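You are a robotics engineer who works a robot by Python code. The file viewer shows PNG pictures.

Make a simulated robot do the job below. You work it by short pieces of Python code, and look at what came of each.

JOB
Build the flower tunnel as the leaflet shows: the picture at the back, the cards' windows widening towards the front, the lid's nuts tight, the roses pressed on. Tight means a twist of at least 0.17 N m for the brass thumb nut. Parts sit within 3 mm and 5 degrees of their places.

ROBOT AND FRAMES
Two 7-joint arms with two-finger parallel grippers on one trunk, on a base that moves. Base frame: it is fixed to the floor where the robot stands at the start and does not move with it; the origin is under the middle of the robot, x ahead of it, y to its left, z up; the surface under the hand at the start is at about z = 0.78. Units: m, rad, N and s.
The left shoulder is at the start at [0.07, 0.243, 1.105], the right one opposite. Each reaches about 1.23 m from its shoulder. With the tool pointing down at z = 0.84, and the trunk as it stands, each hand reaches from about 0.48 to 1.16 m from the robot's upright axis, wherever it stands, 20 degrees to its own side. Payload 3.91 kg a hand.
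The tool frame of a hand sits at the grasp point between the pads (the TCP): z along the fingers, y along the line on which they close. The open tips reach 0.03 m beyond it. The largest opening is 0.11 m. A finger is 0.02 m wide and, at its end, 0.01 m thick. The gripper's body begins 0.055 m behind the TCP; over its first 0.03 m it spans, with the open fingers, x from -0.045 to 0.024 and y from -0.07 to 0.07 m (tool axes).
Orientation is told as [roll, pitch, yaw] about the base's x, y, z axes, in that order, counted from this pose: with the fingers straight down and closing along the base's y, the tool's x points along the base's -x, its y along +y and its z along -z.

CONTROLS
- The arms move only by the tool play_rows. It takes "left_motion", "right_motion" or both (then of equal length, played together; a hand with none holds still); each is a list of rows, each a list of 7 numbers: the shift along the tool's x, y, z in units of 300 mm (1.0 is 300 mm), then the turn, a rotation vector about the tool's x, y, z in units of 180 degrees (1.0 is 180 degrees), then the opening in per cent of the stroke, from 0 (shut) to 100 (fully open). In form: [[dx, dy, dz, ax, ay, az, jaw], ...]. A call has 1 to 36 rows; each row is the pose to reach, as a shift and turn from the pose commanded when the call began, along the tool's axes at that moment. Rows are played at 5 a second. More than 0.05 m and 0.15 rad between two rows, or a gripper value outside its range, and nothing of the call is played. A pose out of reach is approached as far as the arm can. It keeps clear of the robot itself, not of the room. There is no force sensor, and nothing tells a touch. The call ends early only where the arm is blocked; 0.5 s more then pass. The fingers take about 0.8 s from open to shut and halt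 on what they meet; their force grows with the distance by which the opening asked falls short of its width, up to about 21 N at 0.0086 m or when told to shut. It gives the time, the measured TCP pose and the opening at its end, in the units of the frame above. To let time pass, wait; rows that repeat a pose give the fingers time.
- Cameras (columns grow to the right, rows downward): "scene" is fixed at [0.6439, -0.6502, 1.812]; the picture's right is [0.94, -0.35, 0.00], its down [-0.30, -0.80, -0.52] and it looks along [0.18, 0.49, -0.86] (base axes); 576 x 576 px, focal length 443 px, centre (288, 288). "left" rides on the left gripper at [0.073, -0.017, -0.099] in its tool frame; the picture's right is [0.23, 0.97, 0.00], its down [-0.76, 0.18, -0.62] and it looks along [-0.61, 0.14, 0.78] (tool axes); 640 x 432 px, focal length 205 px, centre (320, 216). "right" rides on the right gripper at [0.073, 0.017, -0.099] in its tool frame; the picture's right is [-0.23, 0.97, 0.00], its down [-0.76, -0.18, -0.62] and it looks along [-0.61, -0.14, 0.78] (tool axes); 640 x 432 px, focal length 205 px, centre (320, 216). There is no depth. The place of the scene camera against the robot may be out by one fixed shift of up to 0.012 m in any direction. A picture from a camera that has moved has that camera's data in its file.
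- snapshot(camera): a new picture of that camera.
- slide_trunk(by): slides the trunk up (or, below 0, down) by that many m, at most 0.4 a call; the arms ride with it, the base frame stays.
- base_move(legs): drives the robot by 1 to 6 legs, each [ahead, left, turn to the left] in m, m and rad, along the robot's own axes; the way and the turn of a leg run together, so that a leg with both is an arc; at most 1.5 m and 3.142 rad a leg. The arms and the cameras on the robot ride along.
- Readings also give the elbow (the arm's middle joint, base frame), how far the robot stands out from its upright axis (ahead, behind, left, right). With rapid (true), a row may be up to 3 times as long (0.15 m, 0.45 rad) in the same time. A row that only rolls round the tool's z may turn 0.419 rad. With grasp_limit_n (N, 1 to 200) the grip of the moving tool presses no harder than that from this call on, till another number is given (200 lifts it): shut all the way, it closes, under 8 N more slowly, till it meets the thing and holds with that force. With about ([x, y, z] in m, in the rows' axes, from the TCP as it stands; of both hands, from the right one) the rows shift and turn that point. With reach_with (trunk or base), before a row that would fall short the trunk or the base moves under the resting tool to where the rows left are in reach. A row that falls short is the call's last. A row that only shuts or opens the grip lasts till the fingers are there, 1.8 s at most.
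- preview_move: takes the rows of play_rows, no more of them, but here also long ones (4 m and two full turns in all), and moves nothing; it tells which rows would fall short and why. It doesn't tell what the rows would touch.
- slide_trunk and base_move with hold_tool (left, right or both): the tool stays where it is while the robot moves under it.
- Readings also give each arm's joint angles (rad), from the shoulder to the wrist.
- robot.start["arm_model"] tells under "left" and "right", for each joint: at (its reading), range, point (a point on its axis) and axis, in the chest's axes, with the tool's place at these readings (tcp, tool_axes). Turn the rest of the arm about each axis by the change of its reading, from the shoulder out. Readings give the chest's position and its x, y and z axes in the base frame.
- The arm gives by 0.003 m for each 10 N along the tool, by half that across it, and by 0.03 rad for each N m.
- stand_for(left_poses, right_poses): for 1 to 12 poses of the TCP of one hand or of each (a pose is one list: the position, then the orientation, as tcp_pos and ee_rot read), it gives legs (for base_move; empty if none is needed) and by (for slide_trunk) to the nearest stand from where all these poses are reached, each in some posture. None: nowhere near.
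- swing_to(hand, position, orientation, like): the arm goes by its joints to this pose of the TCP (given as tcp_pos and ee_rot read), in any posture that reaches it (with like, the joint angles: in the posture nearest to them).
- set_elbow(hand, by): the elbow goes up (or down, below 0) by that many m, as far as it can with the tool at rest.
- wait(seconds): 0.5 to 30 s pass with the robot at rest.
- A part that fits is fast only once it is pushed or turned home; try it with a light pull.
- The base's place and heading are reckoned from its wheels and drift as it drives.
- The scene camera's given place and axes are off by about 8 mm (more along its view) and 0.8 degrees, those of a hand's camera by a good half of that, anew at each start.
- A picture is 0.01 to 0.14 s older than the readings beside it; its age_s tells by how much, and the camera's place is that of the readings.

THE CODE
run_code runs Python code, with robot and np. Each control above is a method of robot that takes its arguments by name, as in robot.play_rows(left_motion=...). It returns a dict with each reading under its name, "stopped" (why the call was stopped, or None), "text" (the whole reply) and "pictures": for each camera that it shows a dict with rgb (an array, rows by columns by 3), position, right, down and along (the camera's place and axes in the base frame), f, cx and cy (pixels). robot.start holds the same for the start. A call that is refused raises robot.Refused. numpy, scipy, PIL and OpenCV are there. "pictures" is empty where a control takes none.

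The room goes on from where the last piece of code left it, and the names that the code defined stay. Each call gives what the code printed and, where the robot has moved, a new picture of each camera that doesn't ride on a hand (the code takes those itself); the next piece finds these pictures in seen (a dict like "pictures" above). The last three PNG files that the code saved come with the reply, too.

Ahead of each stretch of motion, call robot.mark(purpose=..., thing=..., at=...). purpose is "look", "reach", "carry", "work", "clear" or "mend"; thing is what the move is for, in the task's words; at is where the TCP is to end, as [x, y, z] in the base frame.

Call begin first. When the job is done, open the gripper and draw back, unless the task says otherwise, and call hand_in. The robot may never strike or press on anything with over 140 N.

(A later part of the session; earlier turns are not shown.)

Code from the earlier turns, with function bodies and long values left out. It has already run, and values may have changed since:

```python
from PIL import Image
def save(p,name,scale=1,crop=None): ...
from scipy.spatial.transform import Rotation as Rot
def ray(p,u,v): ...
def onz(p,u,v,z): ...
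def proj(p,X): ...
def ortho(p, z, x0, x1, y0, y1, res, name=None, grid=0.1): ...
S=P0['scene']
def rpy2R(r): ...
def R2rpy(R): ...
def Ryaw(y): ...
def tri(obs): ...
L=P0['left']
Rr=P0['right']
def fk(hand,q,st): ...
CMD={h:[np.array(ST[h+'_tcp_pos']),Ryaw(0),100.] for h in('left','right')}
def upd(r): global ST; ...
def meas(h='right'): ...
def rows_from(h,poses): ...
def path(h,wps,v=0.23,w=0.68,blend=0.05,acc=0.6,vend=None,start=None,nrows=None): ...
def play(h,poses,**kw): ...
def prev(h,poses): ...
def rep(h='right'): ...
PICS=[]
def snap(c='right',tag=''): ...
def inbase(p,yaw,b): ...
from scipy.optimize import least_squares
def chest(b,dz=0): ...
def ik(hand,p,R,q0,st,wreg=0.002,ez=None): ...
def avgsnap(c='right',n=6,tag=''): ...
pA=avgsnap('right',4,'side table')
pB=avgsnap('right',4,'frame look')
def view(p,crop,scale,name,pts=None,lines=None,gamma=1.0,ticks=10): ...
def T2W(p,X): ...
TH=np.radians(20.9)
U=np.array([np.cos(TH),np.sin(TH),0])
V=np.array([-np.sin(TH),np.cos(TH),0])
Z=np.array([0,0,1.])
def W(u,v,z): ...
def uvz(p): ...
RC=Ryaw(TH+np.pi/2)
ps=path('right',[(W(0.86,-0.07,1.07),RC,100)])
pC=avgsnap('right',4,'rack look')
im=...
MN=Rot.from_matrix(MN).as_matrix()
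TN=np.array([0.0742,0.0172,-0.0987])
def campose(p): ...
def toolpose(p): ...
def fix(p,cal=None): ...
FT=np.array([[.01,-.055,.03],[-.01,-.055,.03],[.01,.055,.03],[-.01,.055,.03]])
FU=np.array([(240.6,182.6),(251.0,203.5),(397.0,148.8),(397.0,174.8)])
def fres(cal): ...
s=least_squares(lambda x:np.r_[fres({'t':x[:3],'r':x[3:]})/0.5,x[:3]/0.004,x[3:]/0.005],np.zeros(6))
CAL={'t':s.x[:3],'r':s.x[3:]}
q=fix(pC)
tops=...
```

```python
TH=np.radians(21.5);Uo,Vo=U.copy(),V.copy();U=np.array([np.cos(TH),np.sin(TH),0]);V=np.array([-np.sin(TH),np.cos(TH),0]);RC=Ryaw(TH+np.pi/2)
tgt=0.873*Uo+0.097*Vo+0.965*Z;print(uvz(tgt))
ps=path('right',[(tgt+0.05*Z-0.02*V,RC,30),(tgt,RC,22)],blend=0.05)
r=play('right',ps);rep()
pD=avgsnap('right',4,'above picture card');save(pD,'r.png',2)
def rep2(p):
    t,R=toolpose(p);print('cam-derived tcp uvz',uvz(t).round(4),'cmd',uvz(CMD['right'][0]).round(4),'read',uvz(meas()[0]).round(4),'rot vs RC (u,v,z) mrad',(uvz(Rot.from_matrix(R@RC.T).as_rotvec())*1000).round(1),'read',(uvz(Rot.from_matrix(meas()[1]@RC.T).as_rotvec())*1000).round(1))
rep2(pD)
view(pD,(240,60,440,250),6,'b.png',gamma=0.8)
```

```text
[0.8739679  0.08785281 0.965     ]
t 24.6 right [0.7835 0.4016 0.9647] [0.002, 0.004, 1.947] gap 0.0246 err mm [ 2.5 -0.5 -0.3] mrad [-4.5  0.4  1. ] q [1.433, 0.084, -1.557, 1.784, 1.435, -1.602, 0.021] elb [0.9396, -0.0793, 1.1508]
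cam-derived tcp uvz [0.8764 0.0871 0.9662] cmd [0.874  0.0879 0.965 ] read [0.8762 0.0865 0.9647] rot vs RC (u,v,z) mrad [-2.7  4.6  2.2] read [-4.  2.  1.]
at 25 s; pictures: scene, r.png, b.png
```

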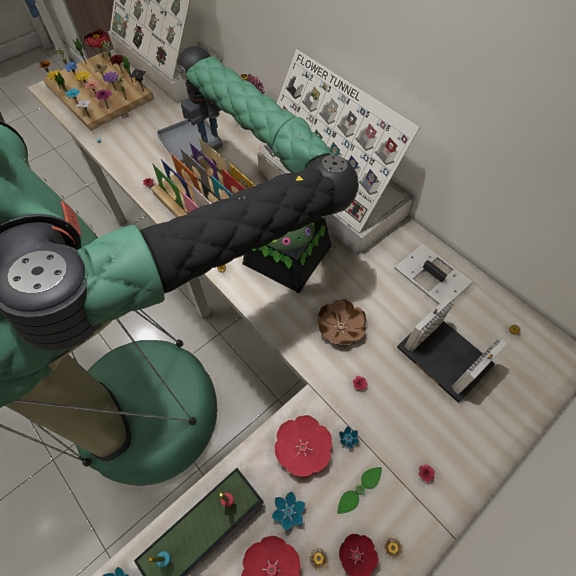

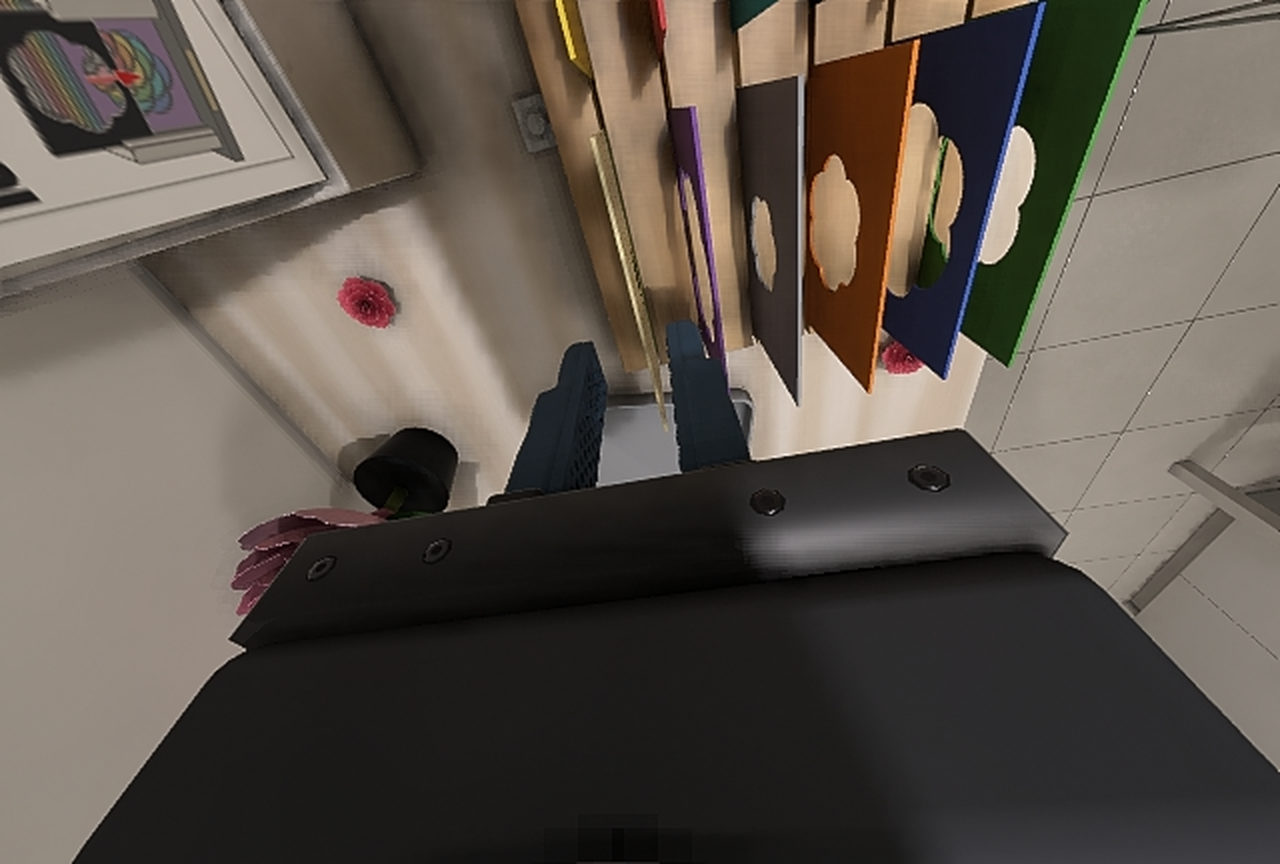

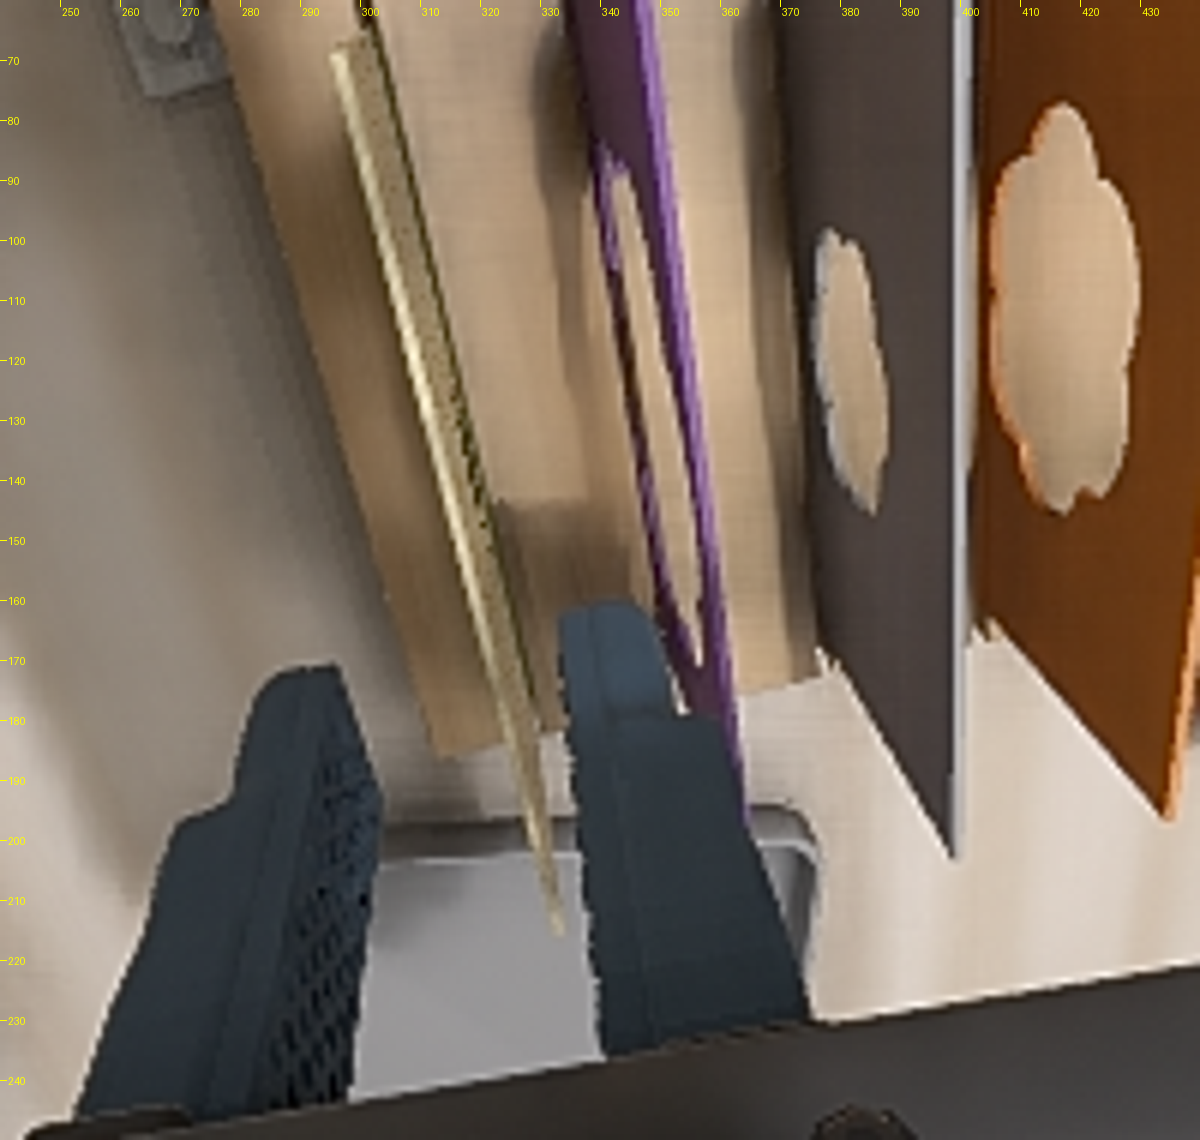

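```python
view(pD,(250,0,420,90),8,'a.png',gamma=0.8)
view(pD,(420,0,590,210),6,'b.png',gamma=0.8)
view(pC,(290,150,420,240),10,'c.png',gamma=0.8)
```

```text
at 25 s; pictures: a.png, b.png, c.png
```

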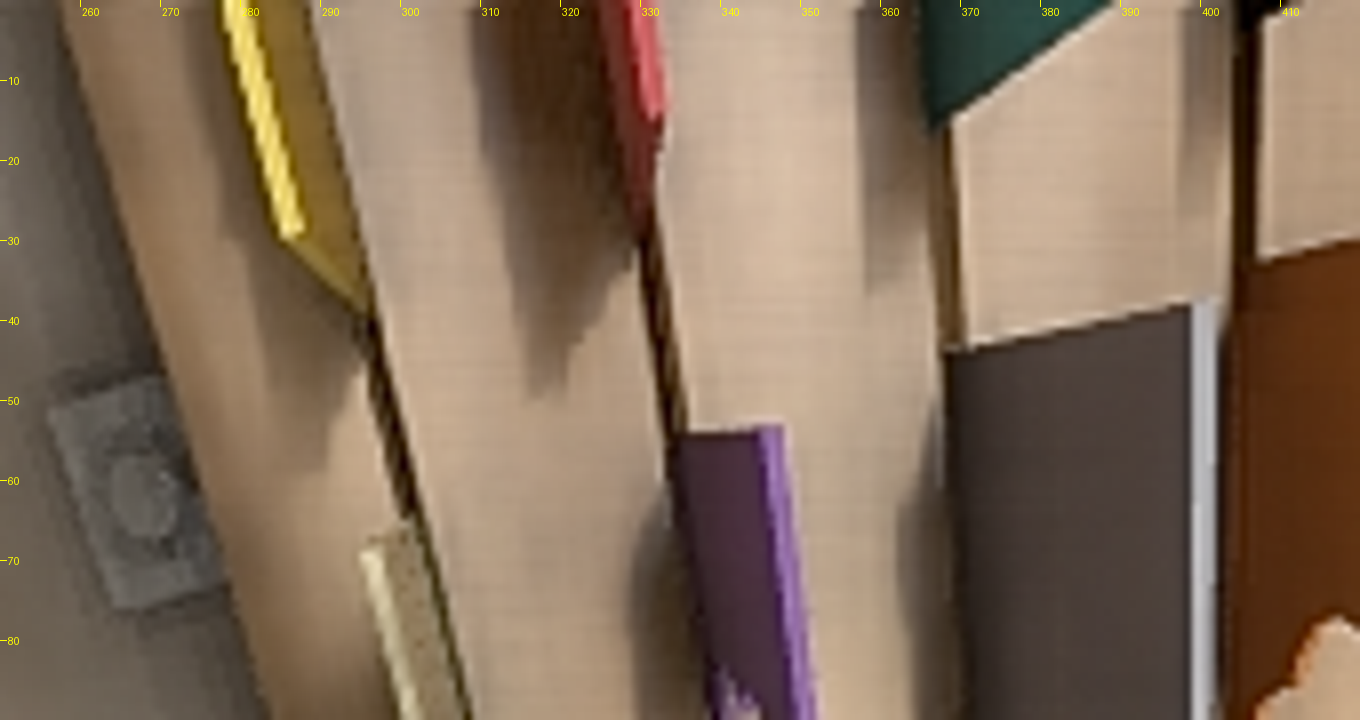

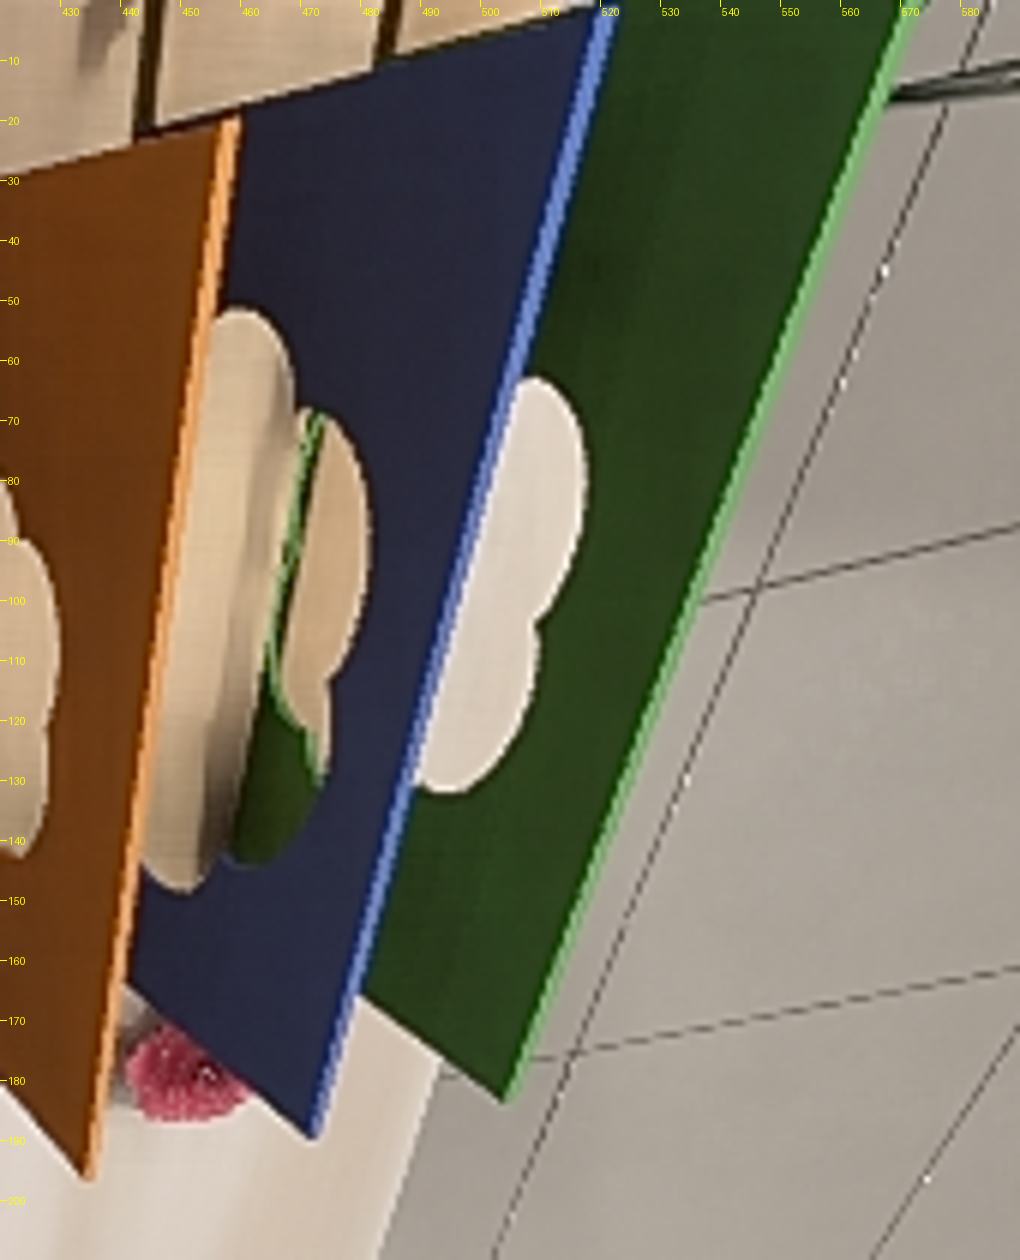

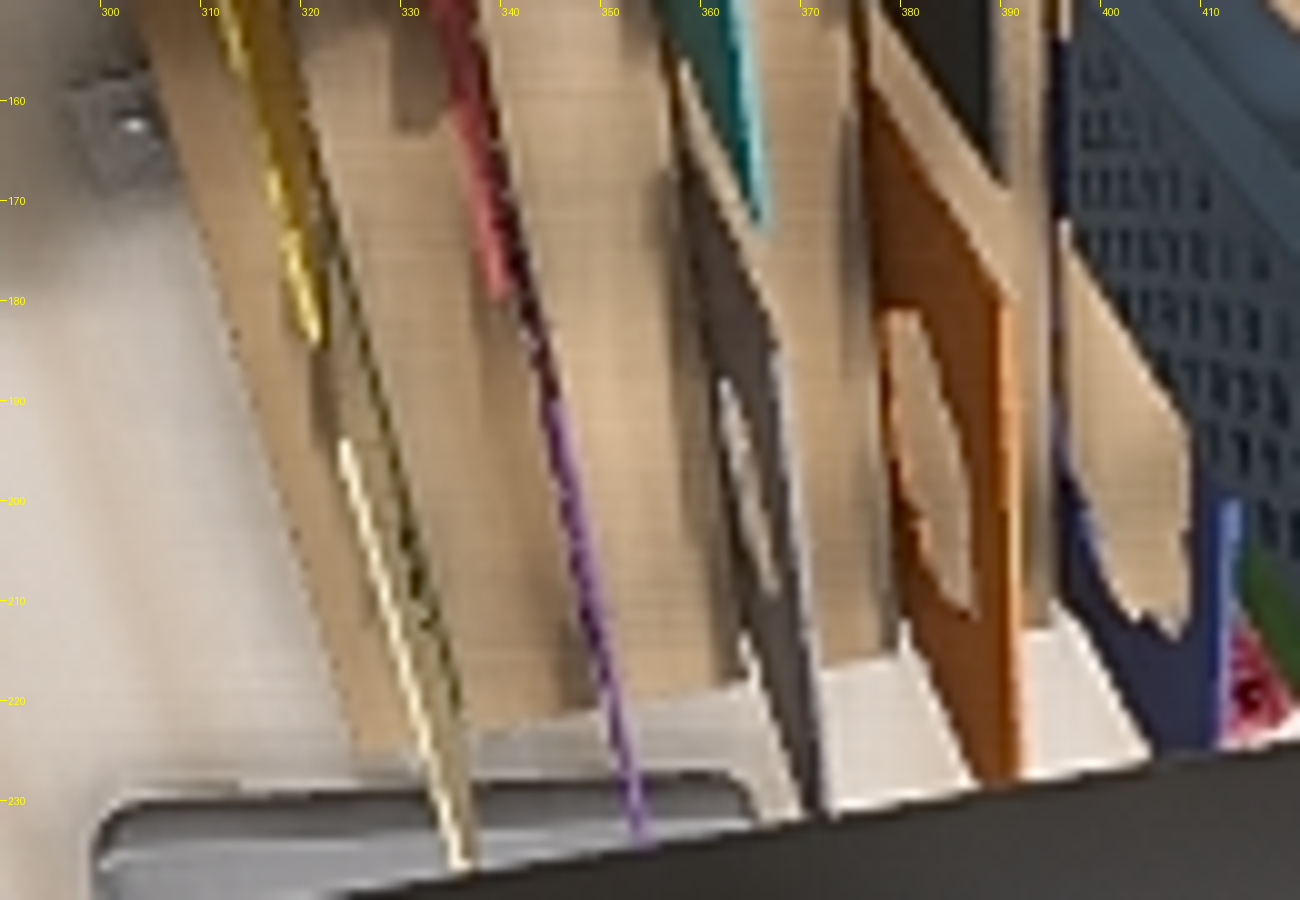

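```python
def fixd(p,cal,d):
    t,R=toolpose(p)
    if d is not None: t=t+d[:3];R=Rot.from_rotvec(d[3:]).as_matrix()@R
    Rc=R@Rot.from_rotvec(cal['r']).as_matrix()@MN
    return dict(position=t+R@(TN+cal['t']),right=Rc[:,0],down=Rc[:,1],along=Rc[:,2],f=p['f'],cx=p['cx'],cy=p['cy'],tcp=t,R=R,rgb=p['rgb'])
def toolcam(cal=None):
    cal=cal or CAL;Rc=Rot.from_rotvec(cal['r']).as_matrix()@MN
    return dict(position=TN+cal['t'],right=Rc[:,0],down=Rc[:,1],along=Rc[:,2],f=205.,cx=320.,cy=216.)
FT=np.array([[.01,-.055,.03],[-.01,-.055,.03],[.01,.055,.03],[-.01,.055,.03],[.01,-.0123,.03],[-.01,-.0123,.03],[.01,.0123,.03]])
FU=np.array([(240.6,182.6),(251.0,203.5),(397.0,148.8),(397.0,174.8),(296.0,170.7),(303.6,192.5),(333.0,162.0)])
OBS={'yelL':{pC['id']:(321.3,184.4),pD['id']:(286.7,29.8)},'redL':{pC['id']:(339.9,179.9),pD['id']:(331.6,15.0)},'picR':{pC['id']:(324.4,193.7),pD['id']:(296.3,68.4)},
'purR':{pC['id']:(345.3,189.5),pD['id']:(346.3,53.0)},'dgrR':{pC['id']:(367.5,184.5),pD['id']:(400.5,37.3)},'oraR':{pC['id']:(390.3,179.5),pD['id']:(458.4,19.3)},
'rackBL':{pC['id']:(326.0,225.2),pD['id']:(313.0,186.7)},'bolt':{pC['id']:(302.5,162),pD['id']:(268,62)}}
single={'picL':(pD,(333.0,215.8)),'dgrL':(pD,(399.2,203.0)),'oraL':(pD,(434.6,196.6)),'bluL':(pD,(472.4,189.9)),'bluR':(pD,(520.3,0.5)),'greL':(pD,(504.6,183.5)),
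'yelR':(pC,(295.0,84.3)),'redR':(pC,(318.8,77.5)),'teaR':(pC,(354.3,67.3)),'teaL':(pC,(366.3,172.8)),'blaR':(pC,(387.2,58.0)),'blaL':(pC,(389.8,168.5)),'lgrR':(pC,(414.3,48.8)),'pinR':(pC,(448.7,39.3)),'pinL':(pC,(435.7,157.8))}
for k,(p,uv) in single.items(): OBS[k]={p['id']:uv}
cardpts=[k for k in OBS if k not in('rackBL','bolt')]
def BA(OBS,extra,ne,e0,init,verbose=True):
    names=list(OBS);ids=sorted({i for o in OBS.values() for i in o})
    def unpack(x):
        cal={'t':x[:3],'r':x[3:6]};fw=x[6:8];e=x[8:8+ne];k=8+ne
        D={i:x[k+6*j:k+6*j+6] for j,i in enumerate(ids)};k+=6*len(ids)
        return cal,fw,e,D,{n:x[k+3*j:k+3*j+3] for j,n in enumerate(names)}
    def f(x):
        cal,fw,e,D,X=unpack(x);Q={i:fixd(PICS[i],cal,D[i]) for i in ids}
        ft=FT.copy();ft[:,0]*=1+fw[0];ft[:,1]+=np.sign(ft[:,1])*fw[1]
        r=[(proj(toolcam(cal),ft)-FU).ravel()/0.5,cal['t']/0.004,cal['r']/0.006,fw/[0.05,0.0005]]
        for i in ids: r+= [D[i][:3]/0.0006,D[i][3:]/0.0015]
        for n in names:
            for i,uv in OBS[n].items(): r.append((proj(Q[i],X[n])-uv)/0.4)
        r.append(np.atleast_1d(extra(X,e,cal)))
        return np.concatenate(r)
    x0=np.r_[CAL['t'],CAL['r'],0,0,e0,np.zeros(6*len(ids)),np.concatenate([init(n) for n in names])]
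    s=least_squares(f,x0,x_scale='jac');cal,fw,e,D,X=unpack(s.x)
    sd=np.sqrt(np.diag(np.linalg.pinv(s.jac.T@s.jac)))
    if verbose:
        print('cost',round(2*s.cost,1),'n',len(s.fun)-len(s.x),'t',(cal['t']*1e3).round(1),'+-',(sd[:3]*1e3).round(1),'r',(cal['r']*1e3).round(1),'+-',(sd[3:6]*1e3).round(1),'fw',fw.round(4),'\ne',e.round(4),'+-',sd[8:8+ne].round(4))
        print('finger res',(s.fun[:len(FU)*2]*0.5).round(1))
        for i in ids: print(' view',i,(uvz(D[i][:3])*1e3).round(1),(uvz(D[i][3:])*1e3).round(1))
    return cal,e,D,X
def ex1(X,e,cal):
    r=[(X[k][2]-e[0])/0.0002 for k in cardpts]
    for c in('yel','red','pic','dgr','ora','blu','tea','bla','pin'):
        r.append((np.linalg.norm(X[c+'L']-X[c+'R'])-e[1])/0.0003)
    return np.array(r)
def init1(n):
    i,uv=list(OBS[n].items())[0];return onz(fix(PICS[i]),*uv,0.9 if n in cardpts else 0.8)
cal,e,D,X=BA(OBS,ex1,2,[0.9,0.13],init1)
for k in sorted(X): print(k,uvz(X[k]).round(4))
```

```text
cost 34.7 n 35 t [-5.3  1.  -3.3] +- [0.7 0.6 0.8] r [ 2.1 -3.1 -0.5] +- [3.4 4.3 2.6] fw [-0.0465  0.0007] 
e [0.8995 0.1296] +- [0.0015 0.0007]
finger res [-0.4  0.1  0.5 -0.   0.  -0.3 -0.  -0.5  0.2 -0.2  0.1  0.5 -0.3  0.5]
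 view 4 [ 0.6 -0.   0. ] [ 0.  -0.1 -0.7]
 view 5 [-0.6  0.  -0. ] [0.  0.2 0.1]
blaL [0.7737 0.0029 0.8995]
blaR [ 0.7729 -0.1266  0.8995]
bluL [0.7388 0.1512 0.8995]
bluR [0.7403 0.0215 0.8995]
bolt [0.9163 0.0132 0.7794]
dgrL [0.8069 0.1517 0.8994]
dgrR [0.8073 0.0223 0.8994]
greL [0.7107 0.1509 0.8995]
lgrR [ 0.7455 -0.1276  0.8995]
oraL [0.7731 0.1513 0.8995]
oraR [0.7736 0.0218 0.8994]
picL [0.8747 0.1523 0.8995]
picR [0.8751 0.0228 0.8994]
pinL [0.7111 0.002  0.8994]
pinR [ 0.7122 -0.1274  0.8995]
purR [0.8413 0.0224 0.8995]
rackBL [0.9013 0.1628 0.8117]
redL [0.8471 0.003  0.8995]
redR [ 0.8471 -0.1267  0.8995]
teaL [0.8072 0.0024 0.8994]
teaR [ 0.8078 -0.127   0.8995]
yelL [0.8752 0.0032 0.8996]
yelR [ 0.8747 -0.1266  0.8994]
at 25 s; pictures: none, as the robot has not moved
```

```python
CAL=cal
def offs(p):
    t,R=toolpose(p);t2,R2=meas()
    return (t+t2)/2-CMD['right'][0],(Rot.from_matrix(R@CMD['right'][1].T).as_rotvec()+Rot.from_matrix(R2@CMD['right'][1].T).as_rotvec())/2
OFFr=offs(pD)
def cor(p,R,off): return np.asarray(p)-off[0],Rot.from_rotvec(-off[1]).as_matrix()@R
q=fixd(pC,CAL,D[pC['id']])
print([uvz(onz(q,*uv,0.8117)).round(4)[:2] for uv in [(296.8,70.3),(319.8,63.2),(343.0,55.8),(367.7,48.3),(392.9,40.7),(419.6,32.6)]])
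ZG=0.8995+0.03-0.014
g=W(0.8765,0.0875,ZG)
robot.mark(purpose='reach',thing='picture card',at=[float(x) for x in g])
p,R=cor(g,RC,OFFr)
ps=path('right',[(p,R,15)],v=0.1)+[(p,R,0)]
r=play('right',ps);rep()
pE=avgsnap('right',4,'picture card gripped');rep2(pE);view(pE,(200,0,460,260),4,'b.png',gamma=0.8)
```

```text
[array([ 0.878 , -0.1358]), array([ 0.8439, -0.136 ]), array([ 0.8107, -0.1364]), array([ 0.7767, -0.1365]), array([ 0.7432, -0.1365]), array([ 0.7089, -0.1366])]
t 26.5 right [0.7828 0.4001 0.9147] [-0.008, 0.0, 1.95] gap 0.0008 err mm [ 1.9 -2.7 -0.3] mrad [-1.4 -5.6  5.5] q [1.389, 0.084, -1.611, 1.775, 1.368, -1.55, 0.017] elb [0.9327, -0.0795, 1.1248]
cam-derived tcp uvz [0.874  0.0869 0.9158] cmd [0.8742 0.0886 0.915 ] read [0.875  0.0854 0.9147] rot vs RC (u,v,z) mrad [ 0.9 -7.8  3.5] read [ 0. -8.  4.]
at 27 s; pictures: scene, b.png
```

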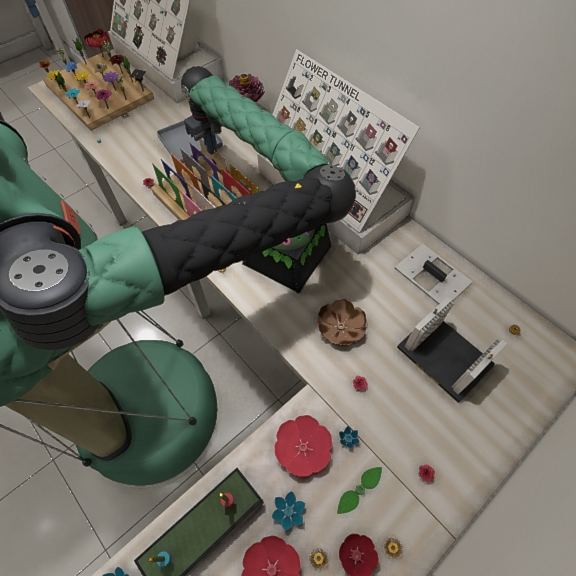

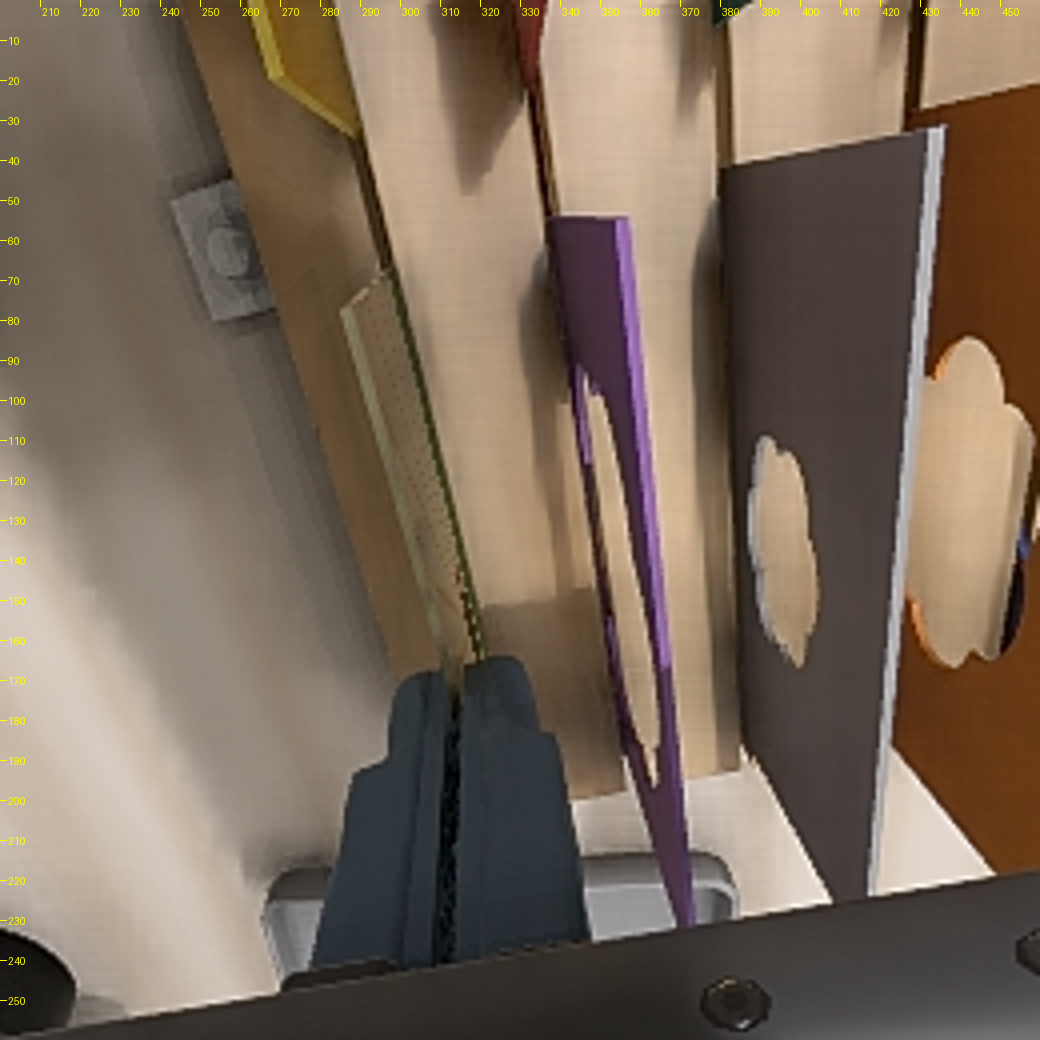

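```python
q=fix(pB)
fp=dict(RoB=(201.1,76.9),RoF=(310.3,40.9),RiB=(207.8,90.0),RiF=(312.2,57.2),LiB=(260.4,193.3),LiF=(338.75,176.7),LoF=(339.6,183.3),LoB=(262.9,199.8),Lstud=(299,188.3),Lr0=(245+222/12,135+680/12),Lr6=(245+630/12,135+590/12),Lr12=(245+1076/12,135+492/12))
for z in(0.89,0.90,0.91):
    print(z,{k:tuple(uvz(onz(q,*uv,z)).round(4)[:2].tolist()) for k,uv in fp.items()})
for z in(0.78,0.79):
    print(z,[uvz(onz(q,*uv,z)).round(4)[:2] for uv in[(190+1148/9,20+90/9),(190+312/9,20+365/9),(245+1165/12,135+295/12)]])
# dome top from the scene and start views
print(uvz(tri([(S,286.5,212),(L,151,113.5),(Rr,620,203)])[0]))
```

```text
0.89 {'RoB': (0.997, -0.8557), 'RoF': (0.8711, -0.8566), 'RiB': (0.9968, -0.8428), 'RiF': (0.8726, -0.8435), 'LiB': (0.9954, -0.699), 'LiF': (0.8704, -0.699), 'LoF': (0.8712, -0.6877), 'LoB': (0.9966, -0.6866), 'Lstud': (0.9337, -0.6936), 'Lr0': (0.9895, -0.7007), 'Lr6': (0.9337, -0.7011), 'Lr12': (0.8761, -0.7015)}
0.9 {'RoB': (0.9921, -0.8554), 'RoF': (0.8708, -0.8562), 'RiB': (0.9919, -0.8429), 'RiF': (0.8723, -0.8436), 'LiB': (0.9906, -0.7044), 'LiF': (0.8702, -0.7043), 'LoF': (0.8709, -0.6935), 'LoB': (0.9917, -0.6924), 'Lstud': (0.9311, -0.6992), 'Lr0': (0.9848, -0.706), 'Lr6': (0.9311, -0.7064), 'Lr12': (0.8756, -0.7068)}
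0.91 {'RoB': (0.9872, -0.855), 'RoF': (0.8705, -0.8558), 'RiB': (0.987, -0.843), 'RiF': (0.8719, -0.8437), 'LiB': (0.9857, -0.7097), 'LiF': (0.8699, -0.7097), 'LoF': (0.8705, -0.6993), 'LoB': (0.9868, -0.6983), 'Lstud': (0.9285, -0.7047), 'Lr0': (0.9802, -0.7113), 'Lr6': (0.9285, -0.7117), 'Lr12': (0.8751, -0.7121)}
0.78 [array([ 0.8618, -0.8698]), array([ 1.0049, -0.8695]), array([ 0.8606, -0.6753])]
0.79 [array([ 0.8618, -0.8692]), array([ 1.0012, -0.8689]), array([ 0.8607, -0.6797])]
[ 0.84283237 -0.28845028  0.9600465 ]
at 27 s; pictures: none, as the robot has not moved
```

```python
tg=W(0.978,-0.776,1.065)
robot.mark(purpose='carry',thing='picture card, to the back slot',at=[float(x) for x in W(0.978,-0.776,0.94)])
c0=CMD['right'][0]
ps=path('right',[(np.r_[c0[:2],0.96],None,0,0.12),(np.r_[c0[:2],1.125],None,0),(W(0.93,-0.42,1.13),None,0),(W(0.978,-0.74,1.10),None,0),(tg,None,0)],blend=[0,0.07,0.15,0.04])
print(len(ps),prev('right',ps))
r=play('right',ps);rep()
pF=avgsnap('right',4,'picture card over frame');rep2(pF);save(pF,'r.png',2);view(pF,(260,30,440,250),6,'b.png',gamma=0.8)
```

```text
27 every row is in reach
t 33.2 right [ 1.1954 -0.3636  1.0656] [-0.002, 0.001, 1.948] gap 0.0003 err mm [ 1.  -0.   0.6] mrad [-4.5 -0.4  3.5] q [1.436, 1.206, -1.328, 1.58, 1.522, -1.682, -1.312] elb [0.7669, -0.6269, 1.2014]
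cam-derived tcp uvz [ 0.9788 -0.7765  1.0661] cmd [ 0.978 -0.776  1.065] read [ 0.979  -0.7764  1.0656] rot vs RC (u,v,z) mrad [ 1.7 -2.5  3.1] read [-1. -2.  2.]
at 33 s; pictures: scene, r.png, b.png
```

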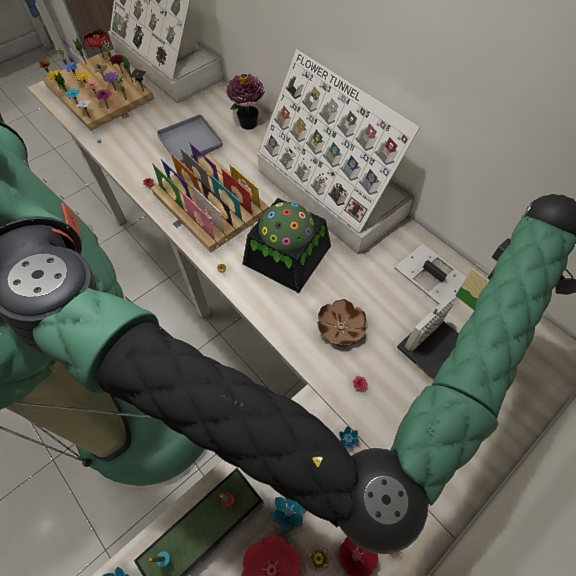

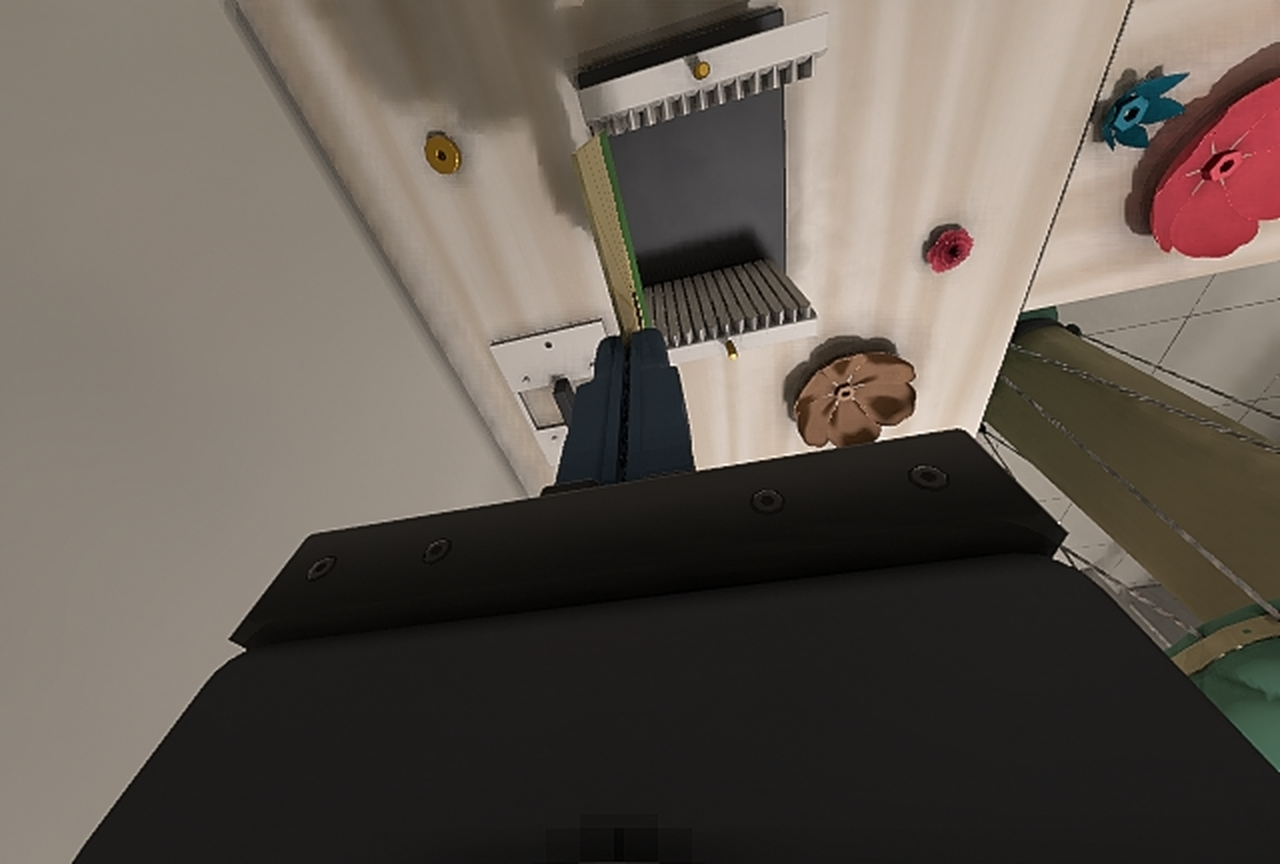

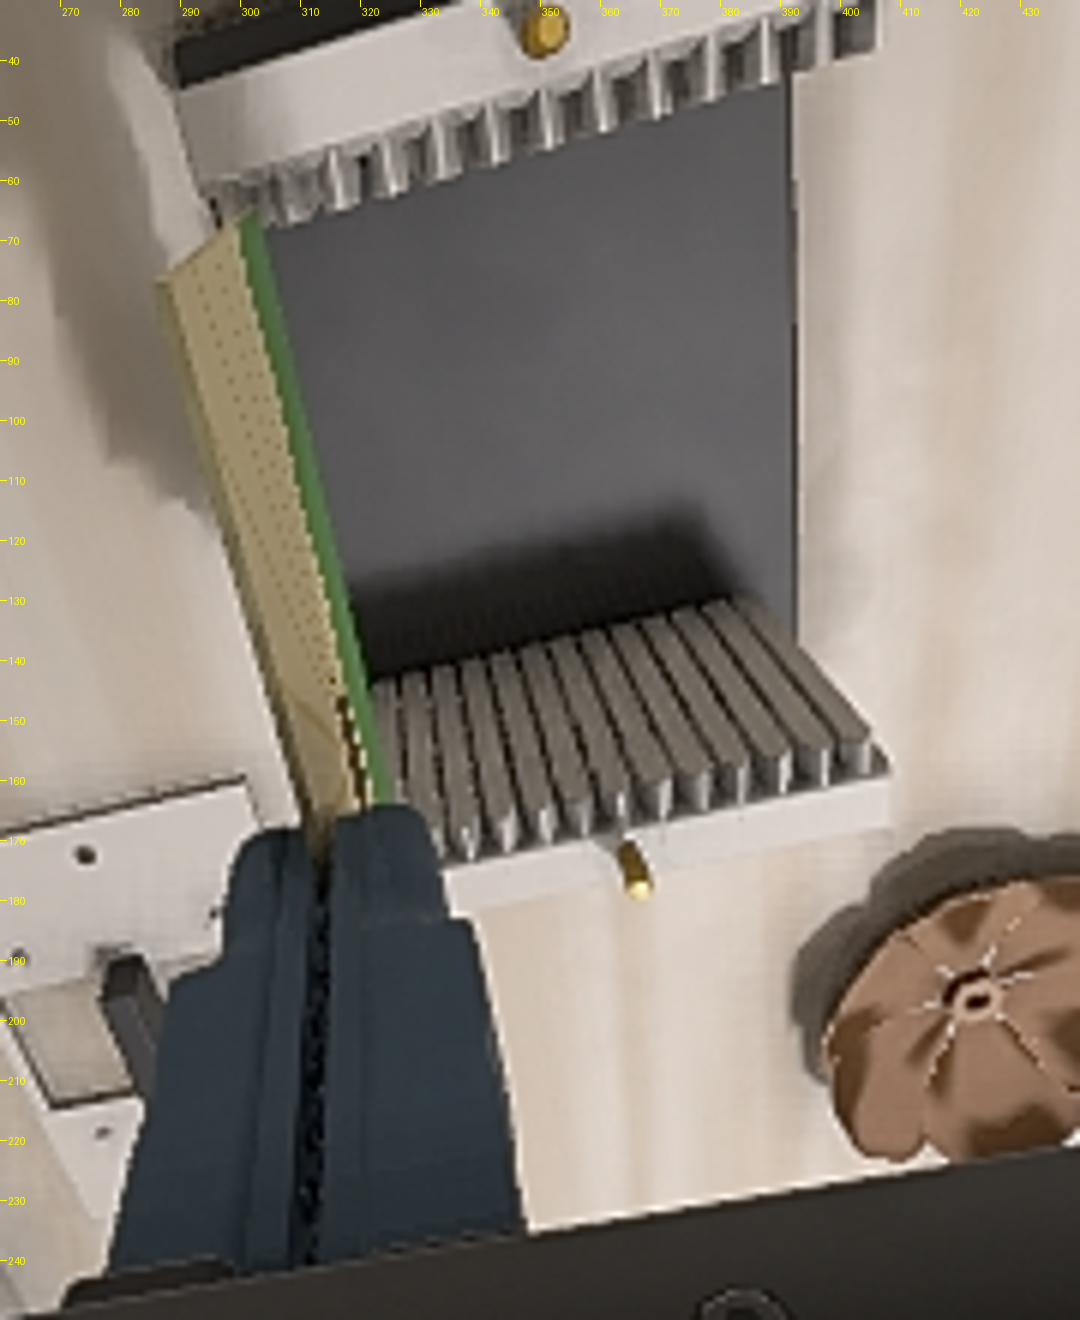

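```python
view(pF,(280,0,420,85),10,'a.png',gamma=0.9)
view(pF,(315,120,420,190),12,'b.png',gamma=0.9)
view(pB,(195,25,325,105),11,'c.png',gamma=0.7)
```

```text
at 33 s; pictures: a.png, b.png, c.png
```

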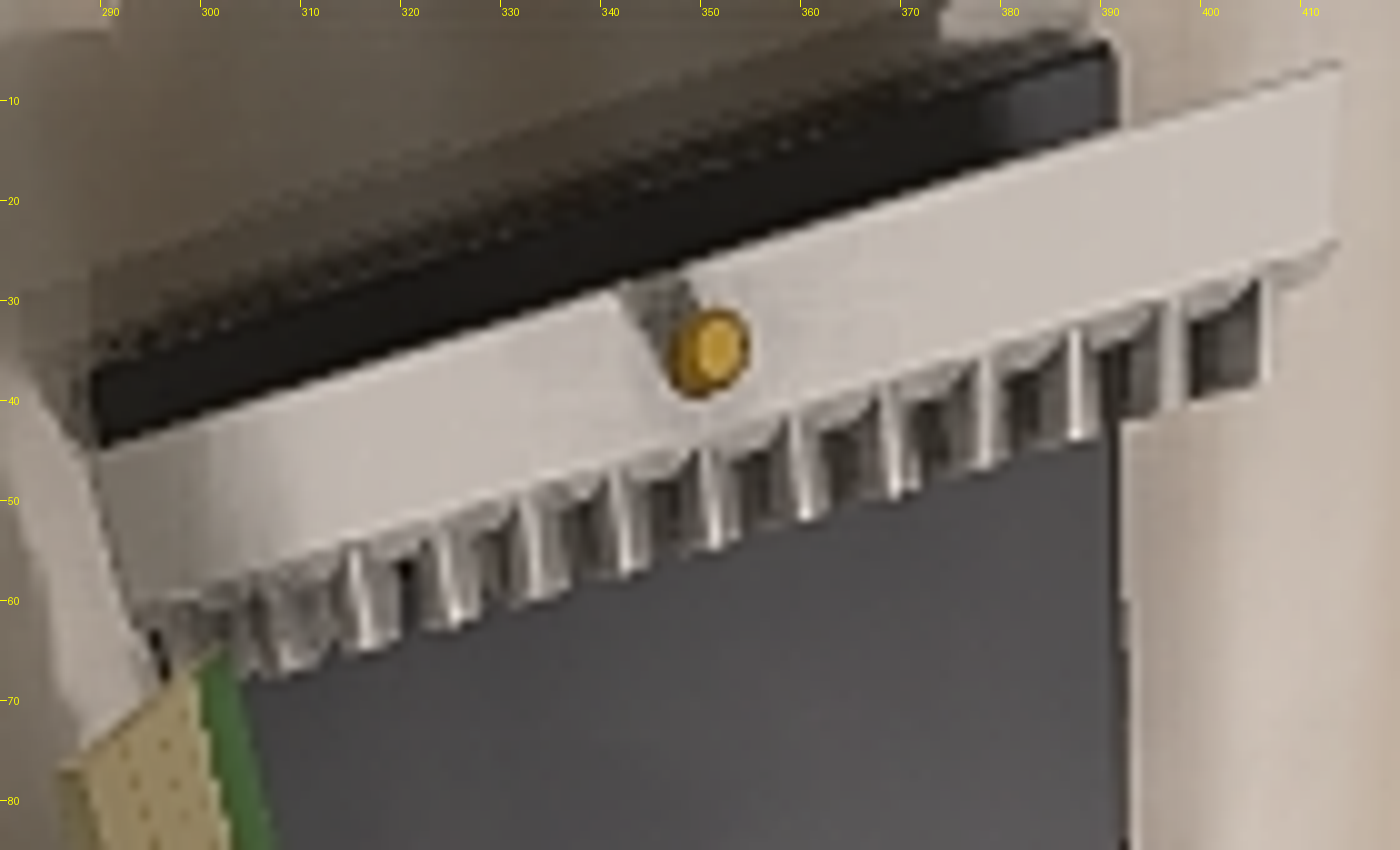

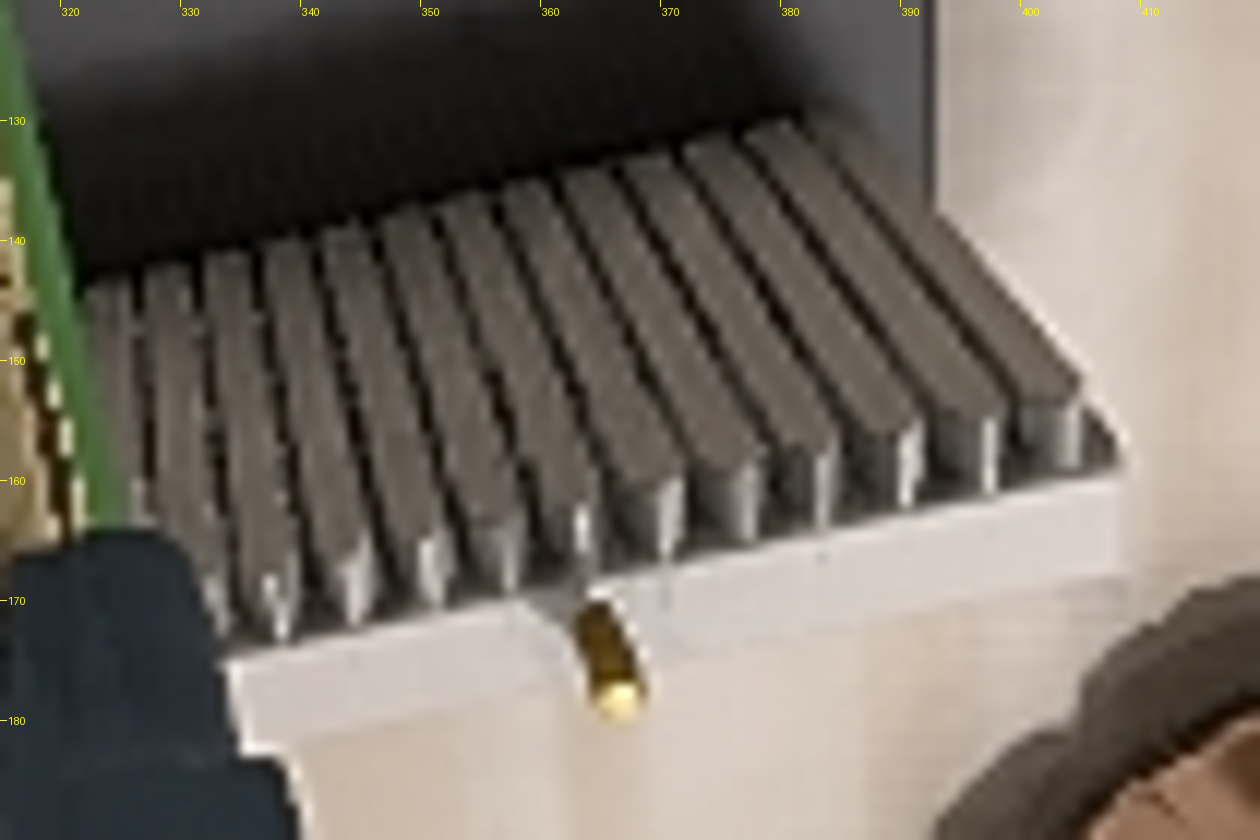

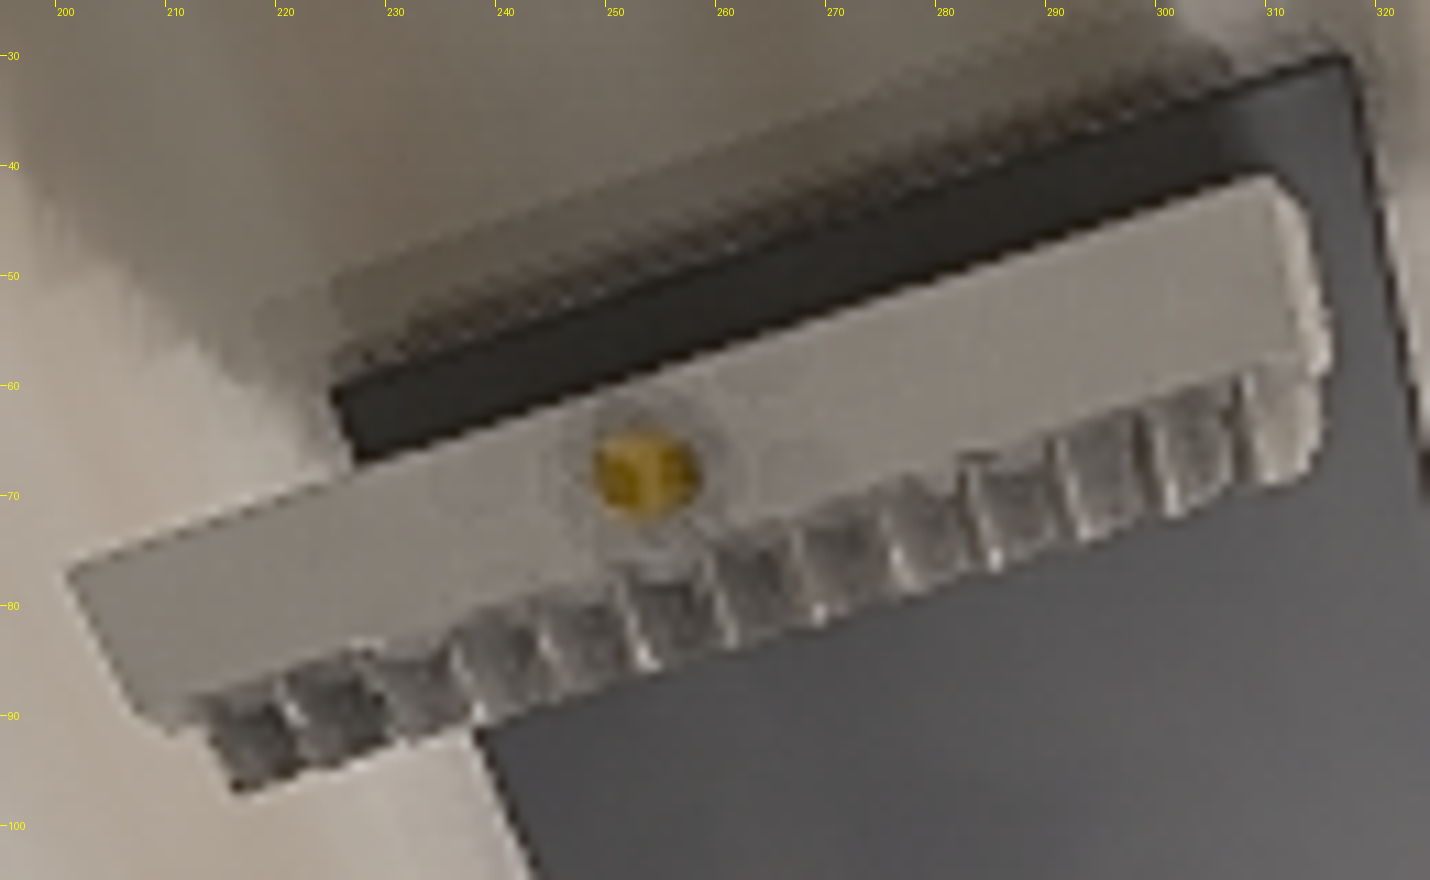

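```python
B,F=pB['id'],pF['id']
def add(n,i,uv): OBS.setdefault(n,{})[i]=uv
for n,uv in dict(RoB=(288.6,45.3),RoF=(414.0,6.2),RiF=(413.4,24.0),RiB=(293.0,59.8),Rst=(351.6,34.7),LiF=(408.4,158.8),LoF=(408.4,167.5),Lst=(366.7,178.3),bFR=(391.3,4.0),bBR=(288.6,37.0),nut2=(220.7,77.7),lidFR=(300.8,160.0)).items(): add(n,F,uv)
for n,uv in dict(RoB=(200.7,76.8),RoF=(310.3,40.7),RiB=(207.3,89.8),RiF=(312.7,57.3),Rst=(253.5,67.8),LiB=(260.4,193.3),LiF=(338.75,176.7),LoF=(339.6,183.3),LoB=(262.9,199.8),Lst=(298.2,194.3),bFR=(317.9,30.0),bBR=(225.0,60.2),nut2=(165.8,98),lidFR=(255.5,172.2)).items(): add(n,B,uv)
ribs=[]
for k,uv in zip(range(2,13),[(316.6,65.0),(325.6,62.7),(333.8,60.1),(342.8,57.5),(351.6,55.0),(360.6,52.3),(369.4,49.8),(378.6,46.9),(387.7,44.1),(397.2,41.3),(406.6,38.4)]): add('rR%d'%k,F,uv)
for k,uv in zip([0,3,5,6,7,8,9,10,11],[(216.0,97.2),(238.7,90.8),(254.0,85.7),(261.5,83.7),(269.7,81.6),(277.5,79.0),(285.6,76.8),(293.5,74.3),(301.6,72.0)]): add('rR%d'%k,B,uv)
for k,uv in zip(range(12,1,-1),[(404.0,156.3),(397.4,157.8),(390.6,159.3),(383.8,160.8),(377.2,162.2),(370.6,163.5),(363.8,165.0),(357.5,166.5),(351.0,168.0),(344.8,169.4),(338.5,170.8)]): add('rL%d'%k,F,uv)
for k,(a,b_) in enumerate([(210,665),(277,640),(347,626),(415,610),(483,592),(553,578),(625,565),(700,547),(770,532),(842,515),(916,498),(992,483),(1072,465)]): add('rL%d'%k,B,(245+a/12,135+b_/12))
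def fmodel(e):
    u0,v0,ph,zt,Lh,Wo,Wi,Wr,Wm,pt,Ws,hs,zr=e
    def P(a,b,z): return W(u0+a*np.cos(ph)-b*np.sin(ph),v0+a*np.sin(ph)+b*np.cos(ph),z)
    M={}
    for sn,s in(('R',-1),('L',1)):
        for fn,f in(('B',1),('F',-1)):
            M[sn+'o'+fn]=P(f*Lh,s*Wo,zt);M[sn+'i'+fn]=P(f*Lh,s*Wi,zt)
        M[sn+'st']=P(0,s*Ws,zt+hs)
        for k in range(13): M['r%s%d'%(sn,k)]=P((6-k)*pt,s*(Wr if s<0 else Wm),zt+zr)
    return M
def ex2(X,e,cal):
    M=fmodel(e[2:]);return np.concatenate([ex1(X,e,cal)]+[(X[k]-M[k])/0.0001 for k in M if k in X]+[[e[-1]/0.001]])
ef0=[0.93,-0.776,0,0.905,0.06,0.08,0.068,0.06,0.064,0.009,0.074,0.014,0]
M0=fmodel(ef0)
def init2(n): return M0[n] if n in M0 else init1(n)
cal,e,D,X=BA(OBS,ex2,15,[0.9,0.13]+ef0,init2)
for k in('bFR','bBR','nut2','lidFR','picR','picL','bolt','rackBL'): print(k,uvz(X[k]).round(4))
tc=toolcam(cal)
def ony(uv,y):
    o,d=ray(tc,*uv);return o+d*(y-o[1])/d[1]
print('top corner',ony((286.7,76.7),0),onz(tc,286.7,76.7,0.016),'bottom',ony((302.2,64.6),0.001),onz(tc,302.2,64.6,0.126))
view(seen['scene'],(420,250,520,350),10,'a.png')
```

```text
cost 110.7 n 151 t [-4.9  0.6 -3.2] +- [0.6 0.5 0.8] r [-0.6 -6.   0.2] +- [2.6 3.1 2.5] fw [-0.0455  0.0007] 
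e [ 9.000e-01  1.295e-01  9.300e-01 -7.750e-01  5.500e-03  9.030e-01
  5.970e-02  8.110e-02  6.890e-02  5.960e-02  6.360e-02  9.000e-03
  7.470e-02  1.510e-02 -2.000e-04] +- [0.0015 0.0007 0.0006 0.001  0.0028 0.0027 0.0006 0.0008 0.0007 0.0006
 0.0007 0.0001 0.0008 0.0009 0.0006]
finger res [-0.4  0.2  0.5  0.1 -0.  -0.4 -0.1 -0.6  0.2 -0.2  0.1  0.5 -0.3  0.5]
 view 2 [ 0.  -0.5  0.4] [-0.3  0.4  0.7]
 view 4 [ 0.7 -0.1 -0. ] [-0.1 -0.2 -0.7]
 view 5 [-0.7  0.1  0. ] [0.  0.2 0. ]
 view 7 [-0.   0.5 -0.4] [ 0.7  0.2 -1.1]
bFR [ 0.8607 -0.8694  0.7901]
bBR [ 1.0001 -0.8691  0.7888]
nut2 [ 1.1158 -0.8478  0.7914]
lidFR [ 1.0359 -0.6902  0.783 ]
picR [0.8748 0.0229 0.9   ]
picL [0.8746 0.1524 0.9   ]
bolt [0.9157 0.0136 0.7799]
rackBL [0.9008 0.1625 0.8133]
top corner [0.0634345  0.         0.01883192] [0.06357196 0.00041863 0.016     ] bottom [0.06373841 0.001      0.12069972] [0.06360613 0.00059889 0.126     ]
at 33 s; pictures: a.png
```

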